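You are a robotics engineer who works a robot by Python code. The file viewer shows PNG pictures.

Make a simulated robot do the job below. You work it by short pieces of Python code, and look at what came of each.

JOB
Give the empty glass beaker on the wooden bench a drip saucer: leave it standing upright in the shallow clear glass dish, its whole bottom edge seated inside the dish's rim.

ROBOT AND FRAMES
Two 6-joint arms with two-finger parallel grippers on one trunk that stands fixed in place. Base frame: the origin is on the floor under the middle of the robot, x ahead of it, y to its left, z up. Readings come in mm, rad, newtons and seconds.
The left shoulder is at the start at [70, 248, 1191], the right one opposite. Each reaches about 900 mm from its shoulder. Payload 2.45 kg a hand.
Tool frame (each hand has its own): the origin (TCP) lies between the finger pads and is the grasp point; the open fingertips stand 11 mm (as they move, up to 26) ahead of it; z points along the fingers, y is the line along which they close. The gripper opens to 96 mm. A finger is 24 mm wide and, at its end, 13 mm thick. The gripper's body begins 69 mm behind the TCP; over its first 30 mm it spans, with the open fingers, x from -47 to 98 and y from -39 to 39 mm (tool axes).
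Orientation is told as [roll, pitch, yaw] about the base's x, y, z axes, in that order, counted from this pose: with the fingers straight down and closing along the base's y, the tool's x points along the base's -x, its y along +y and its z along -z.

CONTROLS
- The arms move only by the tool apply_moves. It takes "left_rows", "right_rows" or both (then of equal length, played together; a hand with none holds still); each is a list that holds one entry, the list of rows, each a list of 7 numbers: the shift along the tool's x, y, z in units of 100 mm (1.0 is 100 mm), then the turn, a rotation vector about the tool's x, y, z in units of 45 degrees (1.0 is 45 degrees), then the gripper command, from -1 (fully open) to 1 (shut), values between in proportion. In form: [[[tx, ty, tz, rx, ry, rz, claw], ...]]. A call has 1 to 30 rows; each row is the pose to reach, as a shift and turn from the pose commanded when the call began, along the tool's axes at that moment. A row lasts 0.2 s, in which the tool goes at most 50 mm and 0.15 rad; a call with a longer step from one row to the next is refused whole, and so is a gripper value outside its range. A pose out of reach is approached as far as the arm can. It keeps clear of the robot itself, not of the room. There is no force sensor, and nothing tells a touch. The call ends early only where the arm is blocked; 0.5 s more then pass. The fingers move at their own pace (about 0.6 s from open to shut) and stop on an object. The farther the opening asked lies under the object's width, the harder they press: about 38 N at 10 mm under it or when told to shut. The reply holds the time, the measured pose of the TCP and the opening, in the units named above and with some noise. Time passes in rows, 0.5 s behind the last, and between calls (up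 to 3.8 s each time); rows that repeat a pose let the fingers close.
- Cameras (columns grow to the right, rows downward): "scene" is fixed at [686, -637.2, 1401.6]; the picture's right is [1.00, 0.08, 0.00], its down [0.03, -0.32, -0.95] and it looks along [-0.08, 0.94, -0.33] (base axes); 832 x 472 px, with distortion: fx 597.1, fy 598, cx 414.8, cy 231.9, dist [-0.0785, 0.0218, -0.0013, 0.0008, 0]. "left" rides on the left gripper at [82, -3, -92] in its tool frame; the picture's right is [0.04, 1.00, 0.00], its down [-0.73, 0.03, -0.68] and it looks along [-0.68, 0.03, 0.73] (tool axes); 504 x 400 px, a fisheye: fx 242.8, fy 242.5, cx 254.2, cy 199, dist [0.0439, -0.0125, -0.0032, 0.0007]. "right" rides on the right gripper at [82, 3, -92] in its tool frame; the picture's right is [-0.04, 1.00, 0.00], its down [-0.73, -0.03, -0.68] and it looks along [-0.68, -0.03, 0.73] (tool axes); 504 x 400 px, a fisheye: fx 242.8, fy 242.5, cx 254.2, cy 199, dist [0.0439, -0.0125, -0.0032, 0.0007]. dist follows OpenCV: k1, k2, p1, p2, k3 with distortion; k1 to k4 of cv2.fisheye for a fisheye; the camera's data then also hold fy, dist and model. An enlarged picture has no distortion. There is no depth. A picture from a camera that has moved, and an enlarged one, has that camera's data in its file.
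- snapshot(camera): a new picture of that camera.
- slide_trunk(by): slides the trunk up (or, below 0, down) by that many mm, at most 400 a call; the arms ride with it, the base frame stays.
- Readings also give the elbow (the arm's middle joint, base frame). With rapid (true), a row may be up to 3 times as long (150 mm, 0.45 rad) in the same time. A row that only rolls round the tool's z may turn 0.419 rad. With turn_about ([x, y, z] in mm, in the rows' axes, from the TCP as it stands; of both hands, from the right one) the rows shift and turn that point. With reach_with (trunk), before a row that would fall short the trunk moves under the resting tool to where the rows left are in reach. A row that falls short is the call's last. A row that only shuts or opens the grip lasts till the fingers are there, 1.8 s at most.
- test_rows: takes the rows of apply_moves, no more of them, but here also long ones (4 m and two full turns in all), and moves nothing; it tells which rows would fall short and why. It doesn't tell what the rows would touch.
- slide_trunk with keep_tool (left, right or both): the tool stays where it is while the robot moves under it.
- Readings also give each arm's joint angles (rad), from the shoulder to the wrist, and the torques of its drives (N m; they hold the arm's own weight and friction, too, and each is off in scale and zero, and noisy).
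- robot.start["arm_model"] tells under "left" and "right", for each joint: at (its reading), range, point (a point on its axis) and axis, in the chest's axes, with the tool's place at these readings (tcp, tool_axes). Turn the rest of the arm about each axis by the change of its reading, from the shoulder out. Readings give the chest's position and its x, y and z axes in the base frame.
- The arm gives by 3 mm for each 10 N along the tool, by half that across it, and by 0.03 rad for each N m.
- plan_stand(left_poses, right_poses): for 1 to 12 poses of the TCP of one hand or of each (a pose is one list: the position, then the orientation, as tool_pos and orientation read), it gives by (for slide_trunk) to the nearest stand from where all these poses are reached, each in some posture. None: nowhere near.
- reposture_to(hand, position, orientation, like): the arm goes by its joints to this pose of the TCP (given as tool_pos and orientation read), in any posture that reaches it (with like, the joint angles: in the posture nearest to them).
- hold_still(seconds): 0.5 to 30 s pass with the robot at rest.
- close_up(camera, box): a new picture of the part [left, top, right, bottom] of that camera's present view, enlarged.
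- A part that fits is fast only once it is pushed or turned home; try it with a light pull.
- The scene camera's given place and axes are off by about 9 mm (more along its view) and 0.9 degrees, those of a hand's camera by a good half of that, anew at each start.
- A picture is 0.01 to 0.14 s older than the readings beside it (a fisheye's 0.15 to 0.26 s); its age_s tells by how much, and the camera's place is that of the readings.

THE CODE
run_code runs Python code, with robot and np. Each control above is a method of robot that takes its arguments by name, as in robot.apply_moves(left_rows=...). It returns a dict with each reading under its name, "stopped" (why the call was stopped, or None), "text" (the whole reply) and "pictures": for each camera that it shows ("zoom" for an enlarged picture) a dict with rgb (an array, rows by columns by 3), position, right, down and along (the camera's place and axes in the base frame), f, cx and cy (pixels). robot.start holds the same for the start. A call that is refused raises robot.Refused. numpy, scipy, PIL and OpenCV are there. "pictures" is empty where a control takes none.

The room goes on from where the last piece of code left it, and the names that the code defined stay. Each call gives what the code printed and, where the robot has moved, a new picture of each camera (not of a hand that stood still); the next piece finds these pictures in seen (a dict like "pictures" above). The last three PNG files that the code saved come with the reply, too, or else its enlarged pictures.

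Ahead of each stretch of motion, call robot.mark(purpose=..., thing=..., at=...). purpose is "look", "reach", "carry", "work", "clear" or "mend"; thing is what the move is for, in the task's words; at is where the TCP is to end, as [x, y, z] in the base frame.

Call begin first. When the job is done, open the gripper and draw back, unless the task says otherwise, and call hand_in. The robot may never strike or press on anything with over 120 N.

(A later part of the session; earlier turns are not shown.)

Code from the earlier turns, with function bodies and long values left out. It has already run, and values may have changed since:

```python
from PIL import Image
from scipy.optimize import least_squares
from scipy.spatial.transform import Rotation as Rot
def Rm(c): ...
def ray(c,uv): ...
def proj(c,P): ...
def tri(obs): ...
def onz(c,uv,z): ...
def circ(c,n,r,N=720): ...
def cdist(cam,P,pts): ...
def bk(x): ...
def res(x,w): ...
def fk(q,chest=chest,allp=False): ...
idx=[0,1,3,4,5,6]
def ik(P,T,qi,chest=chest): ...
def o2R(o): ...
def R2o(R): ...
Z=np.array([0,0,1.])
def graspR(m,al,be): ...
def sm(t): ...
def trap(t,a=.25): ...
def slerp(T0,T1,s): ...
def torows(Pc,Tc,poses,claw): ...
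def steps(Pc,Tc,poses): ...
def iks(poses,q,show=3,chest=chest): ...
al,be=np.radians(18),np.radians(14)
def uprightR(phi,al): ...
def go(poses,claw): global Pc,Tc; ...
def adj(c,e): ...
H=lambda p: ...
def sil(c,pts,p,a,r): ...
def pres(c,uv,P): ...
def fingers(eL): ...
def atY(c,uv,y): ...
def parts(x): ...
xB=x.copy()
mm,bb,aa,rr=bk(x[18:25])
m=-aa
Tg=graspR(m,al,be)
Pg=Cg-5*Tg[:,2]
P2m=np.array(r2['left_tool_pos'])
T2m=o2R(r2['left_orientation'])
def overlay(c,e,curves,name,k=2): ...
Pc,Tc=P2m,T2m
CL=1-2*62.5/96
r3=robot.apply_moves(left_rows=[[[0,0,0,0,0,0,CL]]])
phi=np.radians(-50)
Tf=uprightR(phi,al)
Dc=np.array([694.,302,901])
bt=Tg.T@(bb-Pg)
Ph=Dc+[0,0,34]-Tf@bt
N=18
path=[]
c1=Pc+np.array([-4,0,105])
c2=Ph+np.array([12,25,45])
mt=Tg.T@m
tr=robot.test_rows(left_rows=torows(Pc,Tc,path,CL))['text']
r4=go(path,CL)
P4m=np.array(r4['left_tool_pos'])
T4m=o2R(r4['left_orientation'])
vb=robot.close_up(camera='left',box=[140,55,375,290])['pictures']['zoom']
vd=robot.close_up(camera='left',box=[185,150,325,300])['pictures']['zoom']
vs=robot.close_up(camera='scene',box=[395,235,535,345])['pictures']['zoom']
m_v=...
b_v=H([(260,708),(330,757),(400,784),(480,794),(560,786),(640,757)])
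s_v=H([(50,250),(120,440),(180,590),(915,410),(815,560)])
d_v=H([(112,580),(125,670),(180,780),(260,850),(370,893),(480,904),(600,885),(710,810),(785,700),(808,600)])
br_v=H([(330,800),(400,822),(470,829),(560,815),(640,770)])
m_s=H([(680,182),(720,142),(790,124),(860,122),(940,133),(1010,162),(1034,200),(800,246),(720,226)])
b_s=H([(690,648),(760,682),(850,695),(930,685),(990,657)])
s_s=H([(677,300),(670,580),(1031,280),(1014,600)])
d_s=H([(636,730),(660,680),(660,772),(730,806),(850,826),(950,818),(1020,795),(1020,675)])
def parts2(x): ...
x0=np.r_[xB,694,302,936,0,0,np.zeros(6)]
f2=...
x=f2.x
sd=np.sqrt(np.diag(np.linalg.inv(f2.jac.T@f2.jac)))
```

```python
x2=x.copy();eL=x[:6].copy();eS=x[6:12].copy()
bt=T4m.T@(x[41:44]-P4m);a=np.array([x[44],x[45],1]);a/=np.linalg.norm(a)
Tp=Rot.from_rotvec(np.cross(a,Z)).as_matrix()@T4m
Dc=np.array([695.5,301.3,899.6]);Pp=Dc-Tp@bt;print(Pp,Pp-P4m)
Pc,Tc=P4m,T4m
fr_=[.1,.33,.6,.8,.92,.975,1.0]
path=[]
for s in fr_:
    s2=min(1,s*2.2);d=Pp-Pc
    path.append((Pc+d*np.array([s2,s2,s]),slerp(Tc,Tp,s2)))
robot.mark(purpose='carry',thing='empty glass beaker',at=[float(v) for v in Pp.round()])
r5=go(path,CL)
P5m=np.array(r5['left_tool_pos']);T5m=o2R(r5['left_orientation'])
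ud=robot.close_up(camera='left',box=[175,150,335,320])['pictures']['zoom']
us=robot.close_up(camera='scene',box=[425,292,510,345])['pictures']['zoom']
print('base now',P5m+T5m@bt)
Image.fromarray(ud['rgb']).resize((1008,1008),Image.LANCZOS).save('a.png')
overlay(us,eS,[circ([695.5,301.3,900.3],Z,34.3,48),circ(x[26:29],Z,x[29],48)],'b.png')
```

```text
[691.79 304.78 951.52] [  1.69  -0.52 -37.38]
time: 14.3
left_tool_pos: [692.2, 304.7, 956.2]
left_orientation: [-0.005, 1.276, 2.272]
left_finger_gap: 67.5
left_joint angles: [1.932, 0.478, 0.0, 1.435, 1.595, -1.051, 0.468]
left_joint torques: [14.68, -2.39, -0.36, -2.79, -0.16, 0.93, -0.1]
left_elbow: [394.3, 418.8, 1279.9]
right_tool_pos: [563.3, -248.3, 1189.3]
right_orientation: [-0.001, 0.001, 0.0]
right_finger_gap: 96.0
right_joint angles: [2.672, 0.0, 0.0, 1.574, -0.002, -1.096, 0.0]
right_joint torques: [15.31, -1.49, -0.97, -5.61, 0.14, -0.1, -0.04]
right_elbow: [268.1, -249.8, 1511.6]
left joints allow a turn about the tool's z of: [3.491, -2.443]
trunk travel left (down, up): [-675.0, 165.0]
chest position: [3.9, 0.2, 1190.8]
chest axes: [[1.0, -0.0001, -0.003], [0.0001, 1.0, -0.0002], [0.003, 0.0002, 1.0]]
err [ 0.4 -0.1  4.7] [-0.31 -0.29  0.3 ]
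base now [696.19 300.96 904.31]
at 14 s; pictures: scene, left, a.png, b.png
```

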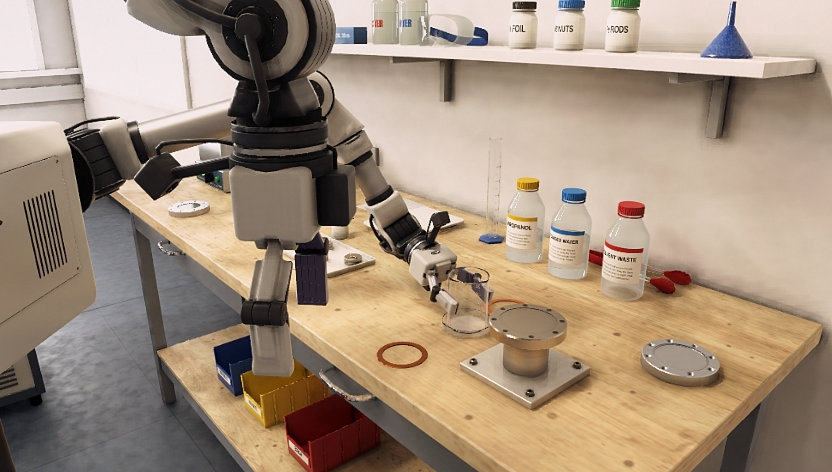

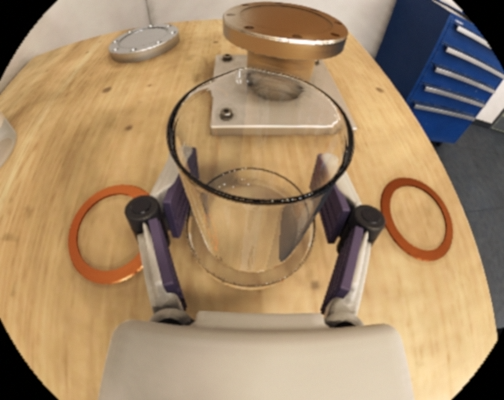

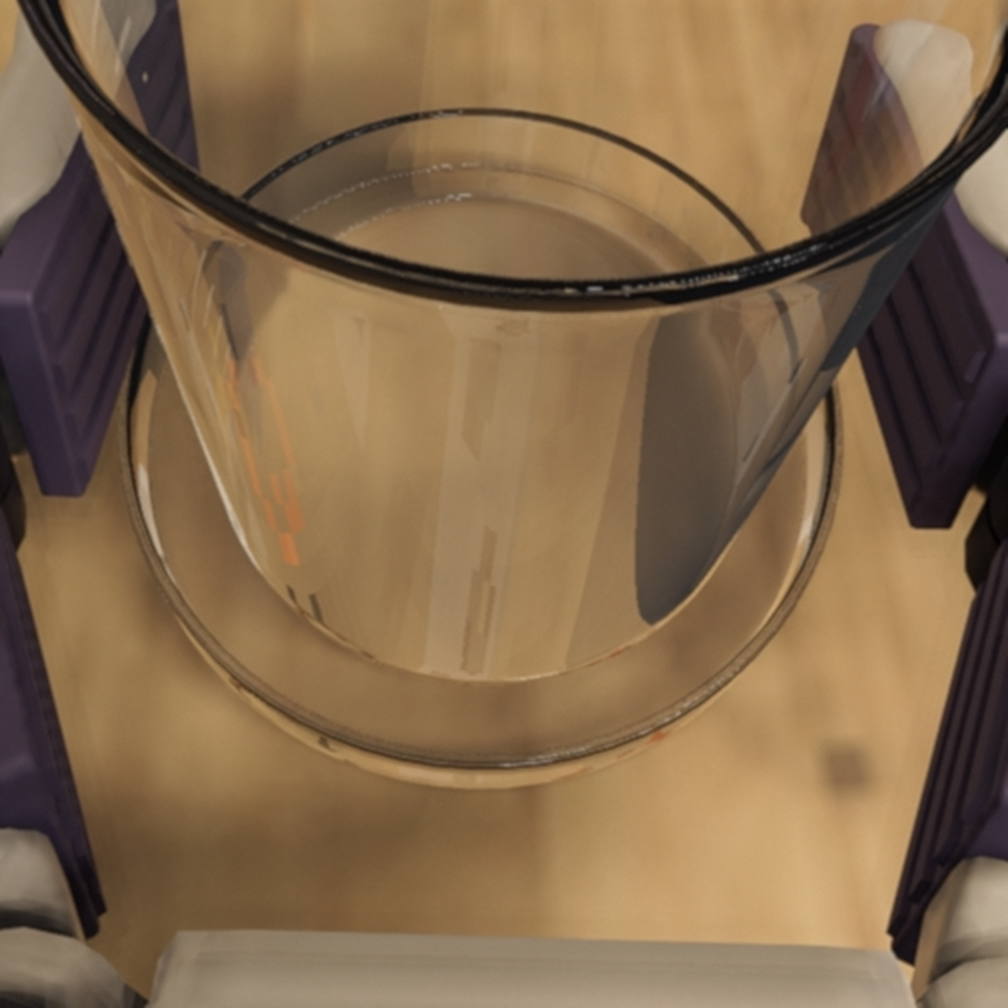

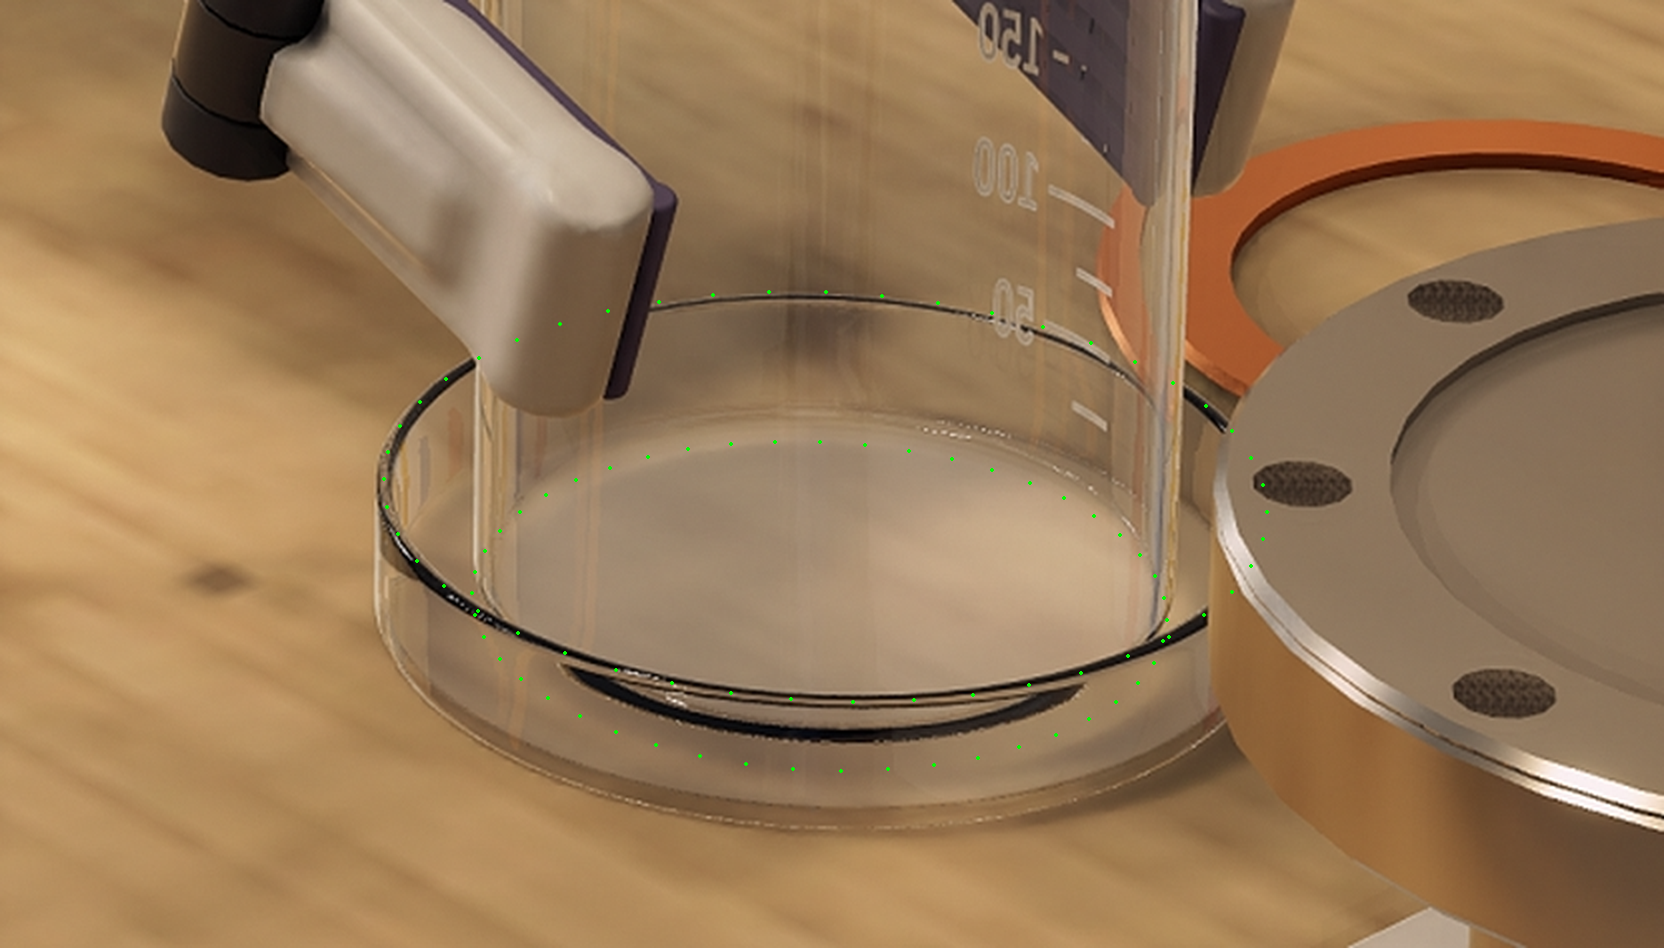

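```python
q=np.array(r5['left_joint angles']);P,T=fk(q);J=[]
for i in idx:
    q2=q.copy();q2[i]+=1e-4;J.append((fk(q2)[0]-P)/1e-4/1000)
J=np.array(J);dt=(np.array(r5['left_joint torques'])-np.array(r4['left_joint torques']))[idx]
F=np.linalg.lstsq(-J,dt,rcond=None)[0];print('dtau',dt,'F',F,'model',-J@F,'pure z',-J[:,2]*12)
u2=robot.close_up(camera='scene',box=[370,205,520,350])['pictures']['zoom']
u3=robot.close_up(camera='scene',box=[436,305,500,342])['pictures']['zoom']
for c,n in ((u2,'a'),(u3,'b')):
    im=Image.fromarray(c['rgb']);im.resize((im.width*2,im.height*2),Image.LANCZOS).save(n+'.png')
```

```text
dtau [-7.6   2.39  2.19 -0.66  2.19 -0.01] F [ 1.82 -4.15 11.47] model [-7.52  2.38  2.22 -0.79  2.38  0.  ] pure z [-7.43  0.24  2.55 -0.93  2.12  0.  ]
at 14 s; pictures: a.png, b.png
```

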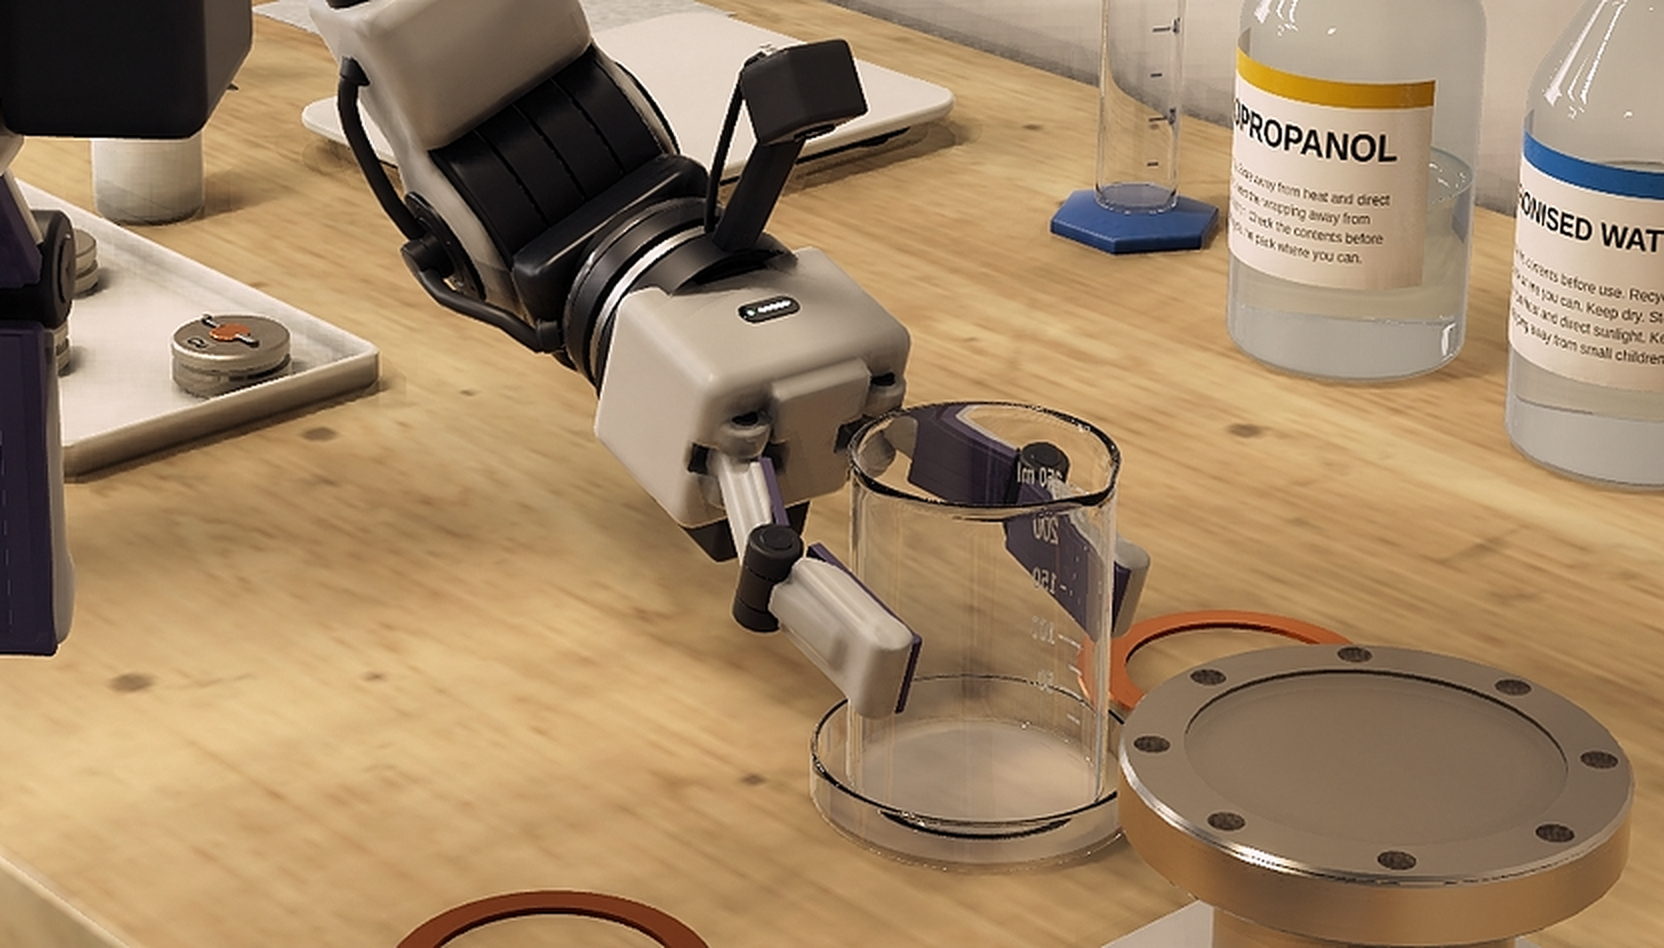

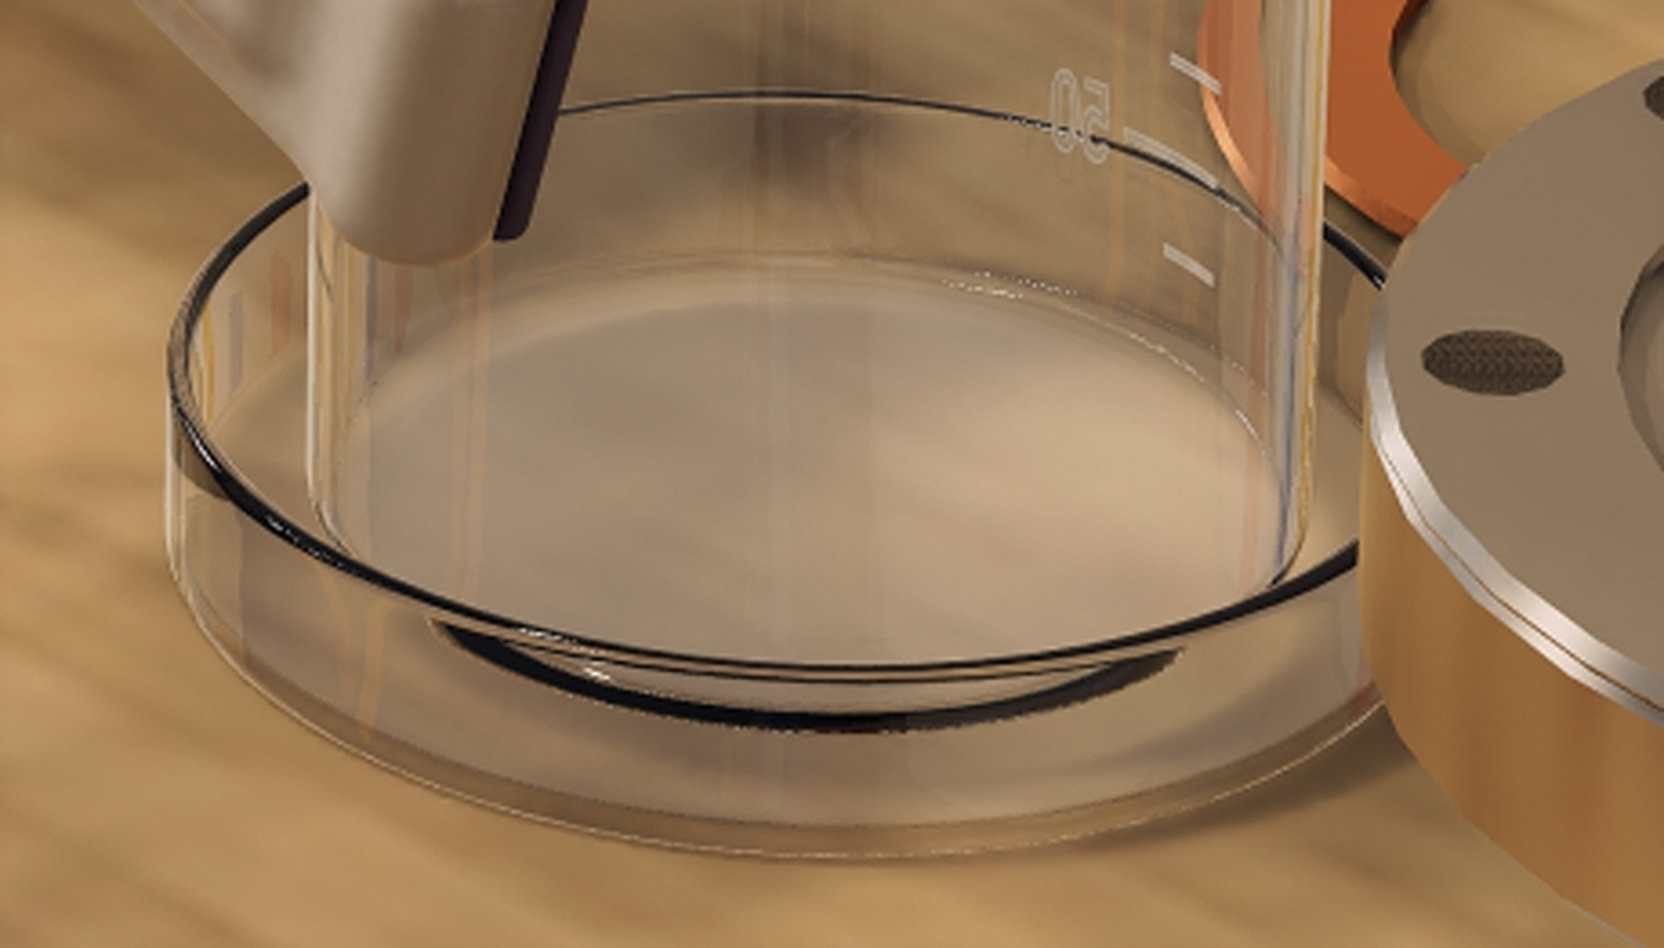

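```python
Pu=Pc+np.array([0,0,3.3])
Pend=Pu-115*Tc[:,2]+np.array([0,0,60])
robot.mark(purpose='clear',thing='empty glass beaker',at=[float(v) for v in Pend.round()])
path=[(Pu,Tc),(Pu,Tc)];cl=[CL,-1]
N=8;ctrl=Pu-75*Tc[:,2]+np.array([0,0,5]);P0=Pu
for i in range(1,N+1):
    s=trap(i/N,.35);path.append(((1-s)**2*P0+2*s*(1-s)*ctrl+s*s*Pend,Tc));cl.append(-1)
print(steps(Pc,Tc,path));iks(path,np.array(r5['left_joint angles']))
tr=robot.test_rows(left_rows=torows(Pc,Tc,path,cl))['text'];print(tr)
assert 'every row is in reach' in tr
r6=go(path[:2],cl[:2])
assert r6['left_finger_gap']>90
r7=go(path[2:],-1)
t1=robot.close_up(camera='scene',box=[415,255,525,345])['pictures']['zoom']
t2=robot.close_up(camera='left',box=[185,20,335,170])['pictures']['zoom']
for c,n in ((t1,'a'),(t2,'b')):
    im=Image.fromarray(c['rgb']);im.resize((im.width*2,im.height*2),Image.LANCZOS).save(n+'.png')
```

```text
(np.float64(27.904258690300328), 0.0)
0 [692. 305. 955.] [ 1.93  0.47  0.    1.42  1.59 -1.05  0.48] 0.0 elbow [ 395.  420. 1277.] wrist [ 565.  456. 1016.]
3 [680. 319. 963.] [ 1.96  0.53  0.    1.46  1.54 -1.04  0.48] 0.0 elbow [ 383.  437. 1285.] wrist [ 552.  470. 1025.]
6 [ 638.  368. 1012.] [ 2.16  0.73  0.    1.58  1.29 -0.94  0.55] 0.0 elbow [ 319.  500. 1320.] wrist [ 511.  519. 1073.]
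9 [ 621.  389. 1049.] [ 2.31  0.84  0.    1.63  1.11 -0.86  0.66] 0.0 elbow [ 276.  529. 1335.] wrist [ 494.  539. 1111.]
every row is in reach
time: 15.4
left_tool_pos: [692.1, 303.9, 954.0]
left_orientation: [-0.007, 1.27, 2.267]
left_finger_gap: 96.1
left_joint angles: [1.936, 0.478, 0.0, 1.442, 1.597, -1.045, 0.463]
left_joint torques: [21.27, -2.68, -0.33, -4.67, 0.33, -1.16, 0.0]
left_elbow: [391.7, 423.3, 1281.7]
right_tool_pos: [562.8, -247.2, 1189.0]
right_orientation: [-0.001, 0.001, 0.0]
right_finger_gap: 96.0
right_joint angles: [2.676, 0.0, 0.0, 1.576, 0.0, -1.096, 0.0]
right_joint torques: [15.4, -0.37, -0.95, -6.2, 0.03, -0.07, -0.12]
right_elbow: [271.7, -248.9, 1513.1]
left joints allow a turn about the tool's z of: [3.491, -2.443]
trunk travel left (down, up): [-675.0, 165.0]
chest position: [4.8, 1.3, 1191.4]
chest axes: [[1.0, 0.0, -0.004], [0.0, 1.0, -0.0008], [0.004, 0.0008, 1.0]]
err [ 0.3 -0.9 -0.8] [-0.02 -0.09  0.13]
time: 17.5
left_tool_pos: [622.7, 387.5, 1047.0]
left_orientation: [-0.007, 1.27, 2.268]
left_finger_gap: 96.1
left_joint angles: [2.32, 0.85, 0.0, 1.642, 1.112, -0.846, 0.648]
left_joint torques: [16.85, -10.56, -0.33, -4.08, 0.39, -1.09, -0.01]
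left_elbow: [272.3, 531.7, 1335.6]
right_tool_pos: [563.1, -246.9, 1188.8]
right_orientation: [-0.001, 0.001, 0.0]
right_finger_gap: 96.0
right_joint angles: [2.672, 0.002, 0.0, 1.574, -0.002, -1.096, 0.0]
right_joint torques: [16.03, -1.54, -1.23, -4.63, 0.08, 0.12, -0.05]
right_elbow: [266.6, -249.9, 1511.7]
left joints allow a turn about the tool's z of: [3.665, -2.269]
trunk travel left (down, up): [-675.0, 165.0]
chest position: [4.2, 1.1, 1190.2]
chest axes: [[1.0, 0.0, -0.0037], [0.0, 1.0, -0.0014], [0.0037, 0.0014, 1.0]]
err [ 1.7 -1.2 -2. ] [-0.02 -0.09  0.18]
at 17 s; pictures: scene, left, a.png, b.png
```

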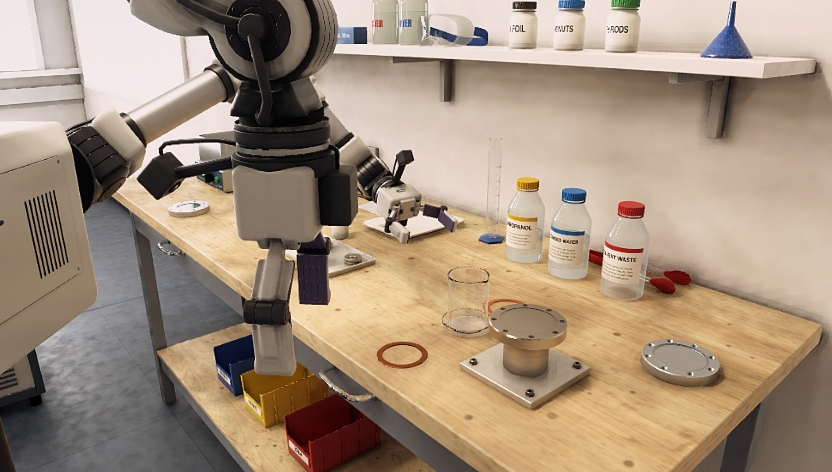

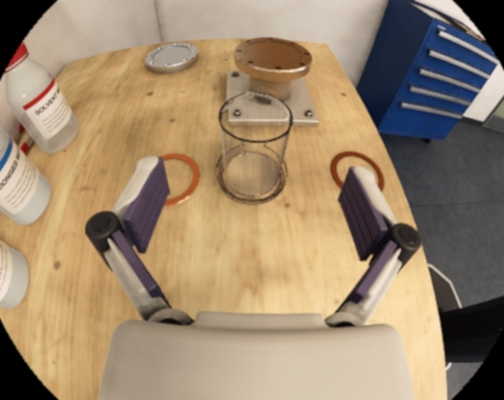

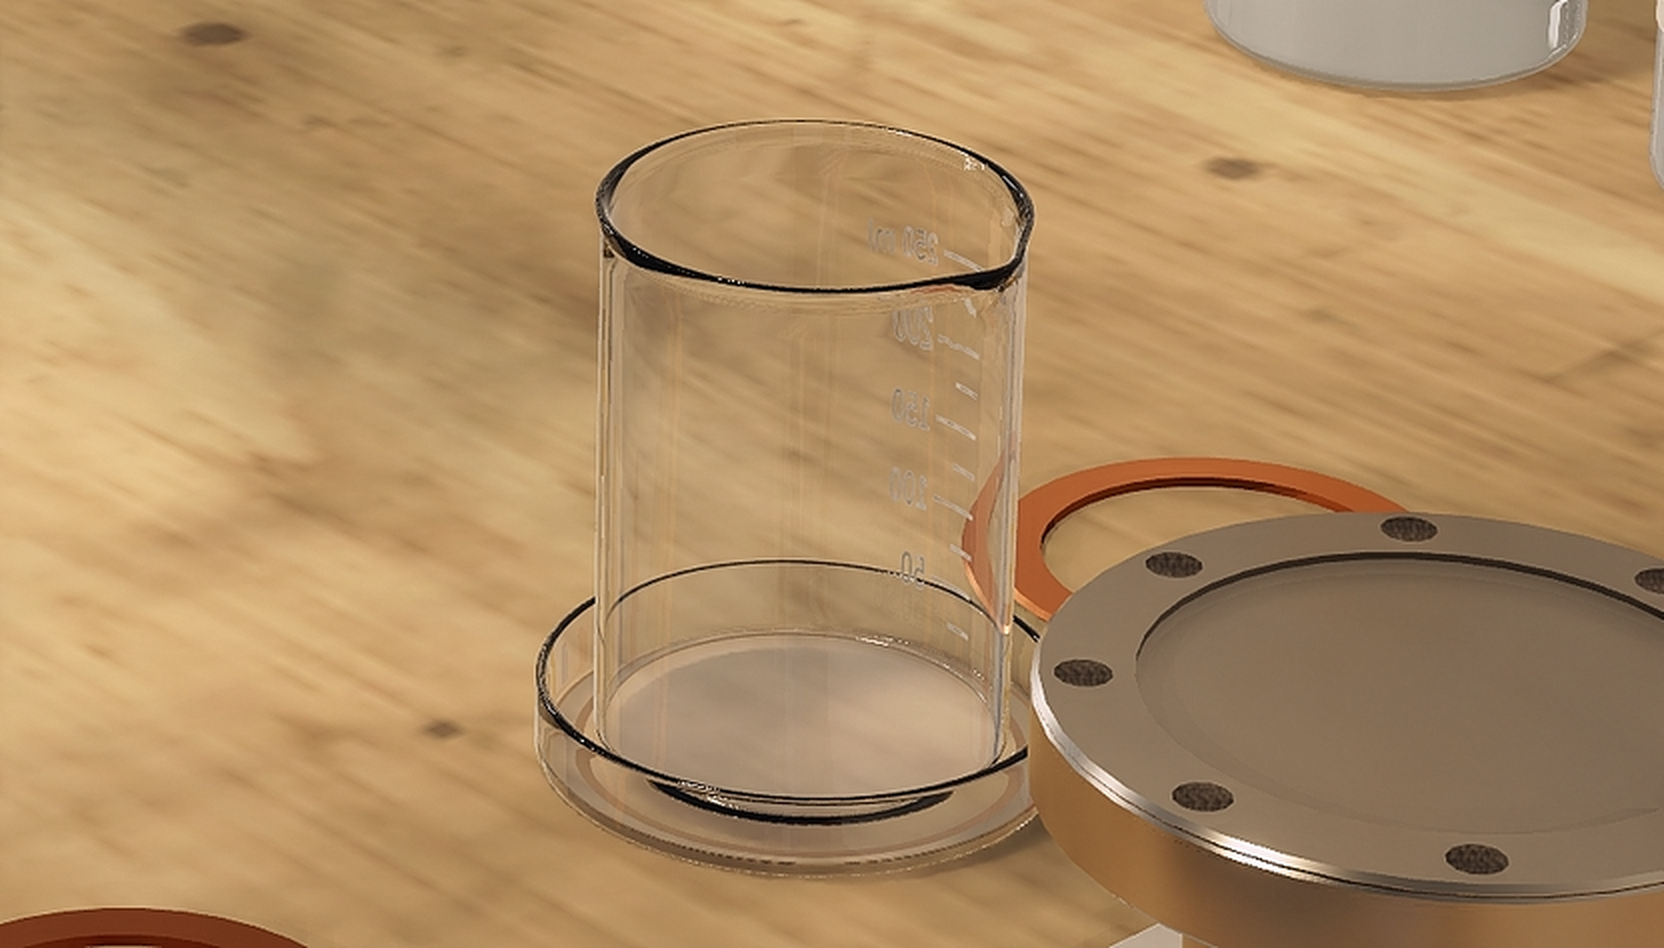

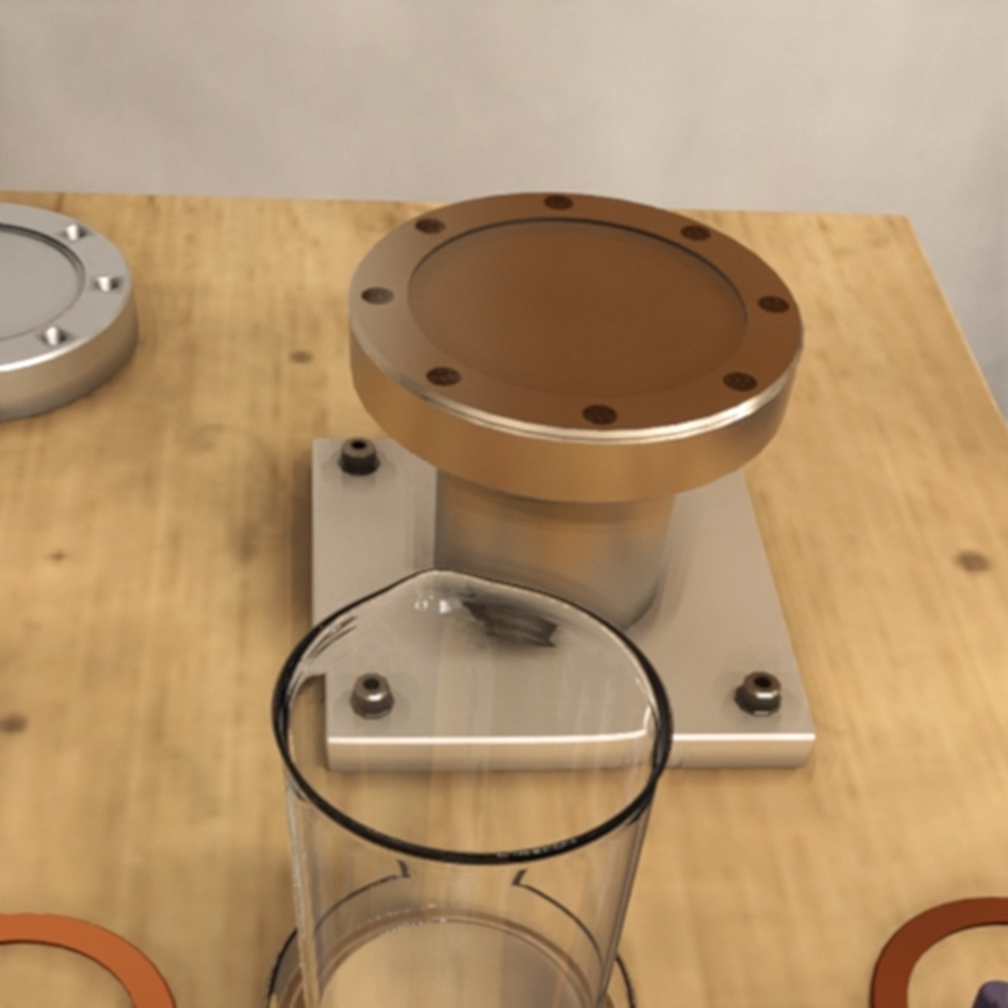

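```python
t3=robot.close_up(camera='left',box=[205,130,300,215])['pictures']['zoom']
Image.fromarray(t3['rgb']).resize((1008,1008),Image.LANCZOS).save('a.png')
overlay(t1,eS,[circ([695.5,301.3,903],Z,34.5,48),circ([695.5,301.3,996.6],Z,34.8,48),circ(x2[26:29],Z,x2[29],48)],'b.png')
```

```text
at 17 s; pictures: a.png, b.png
```

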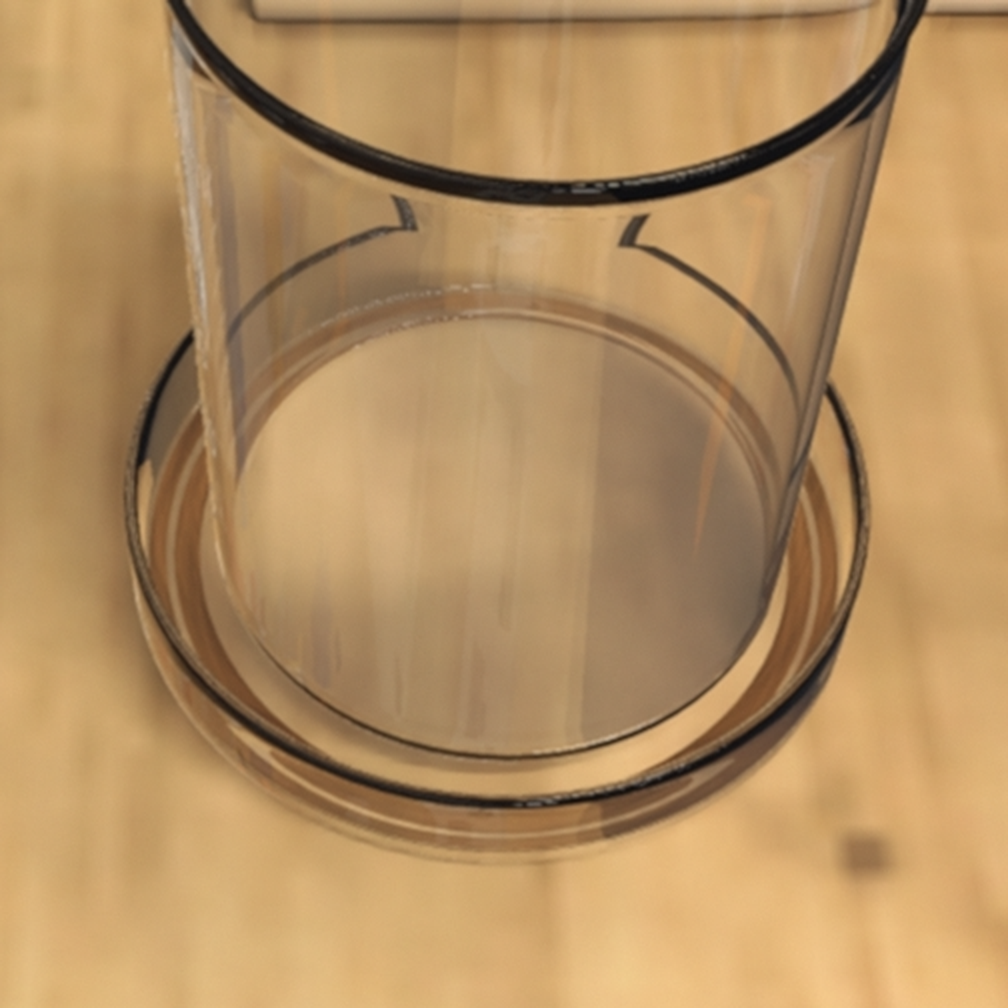

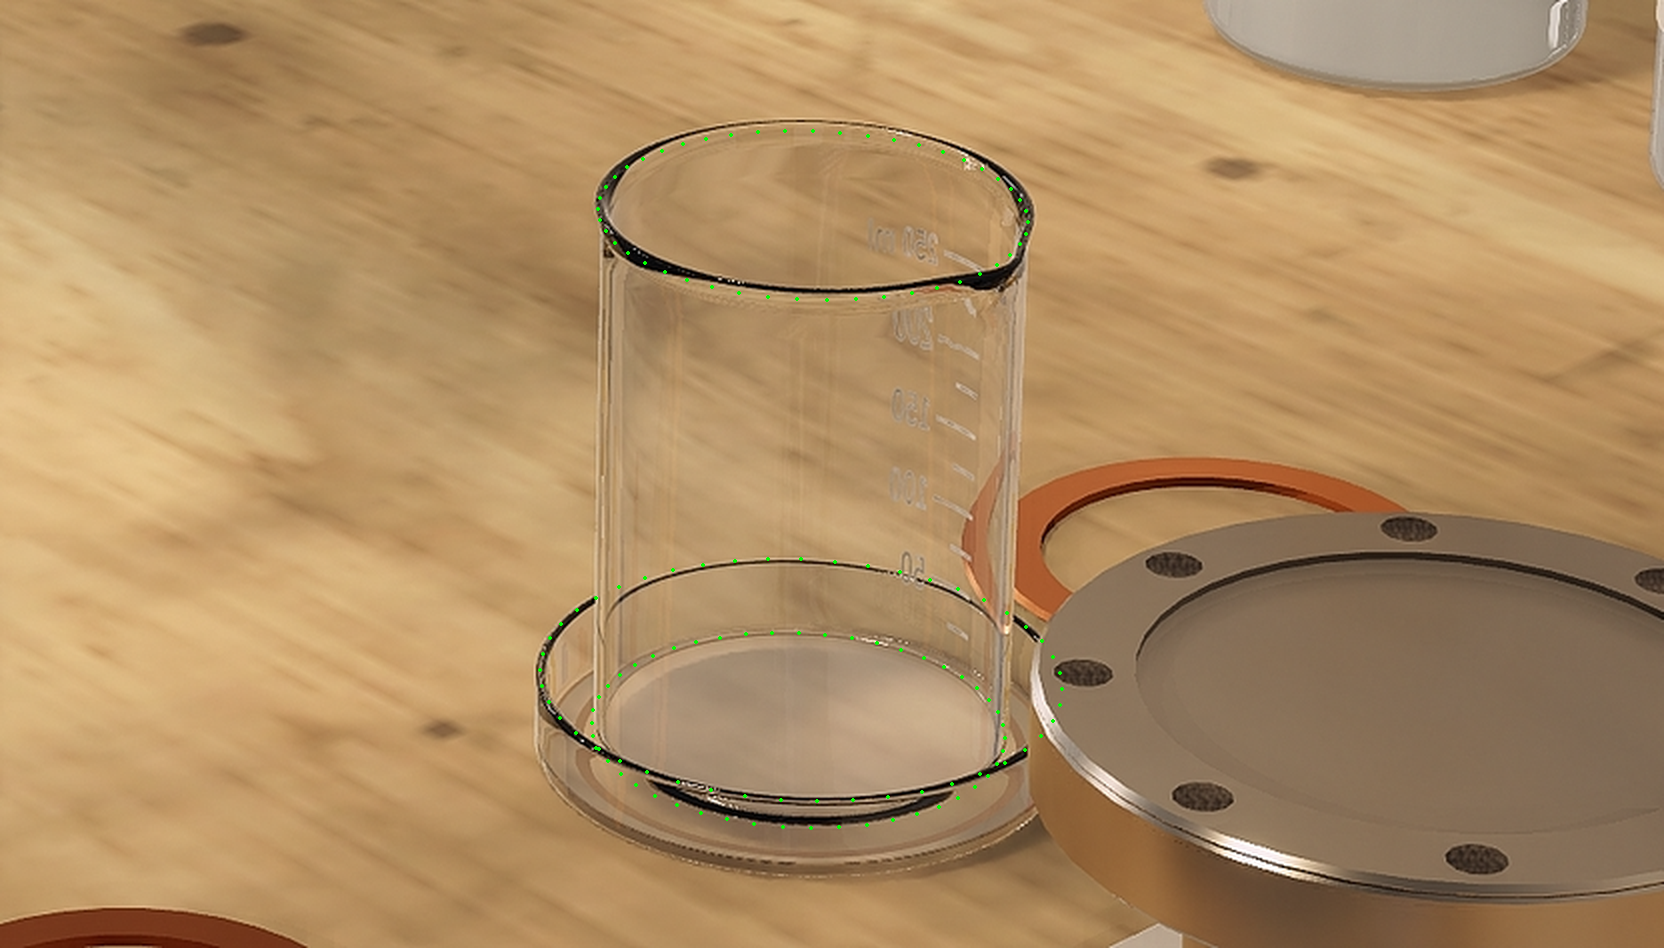

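Request:
hand_in()

```text
Handed in.
```

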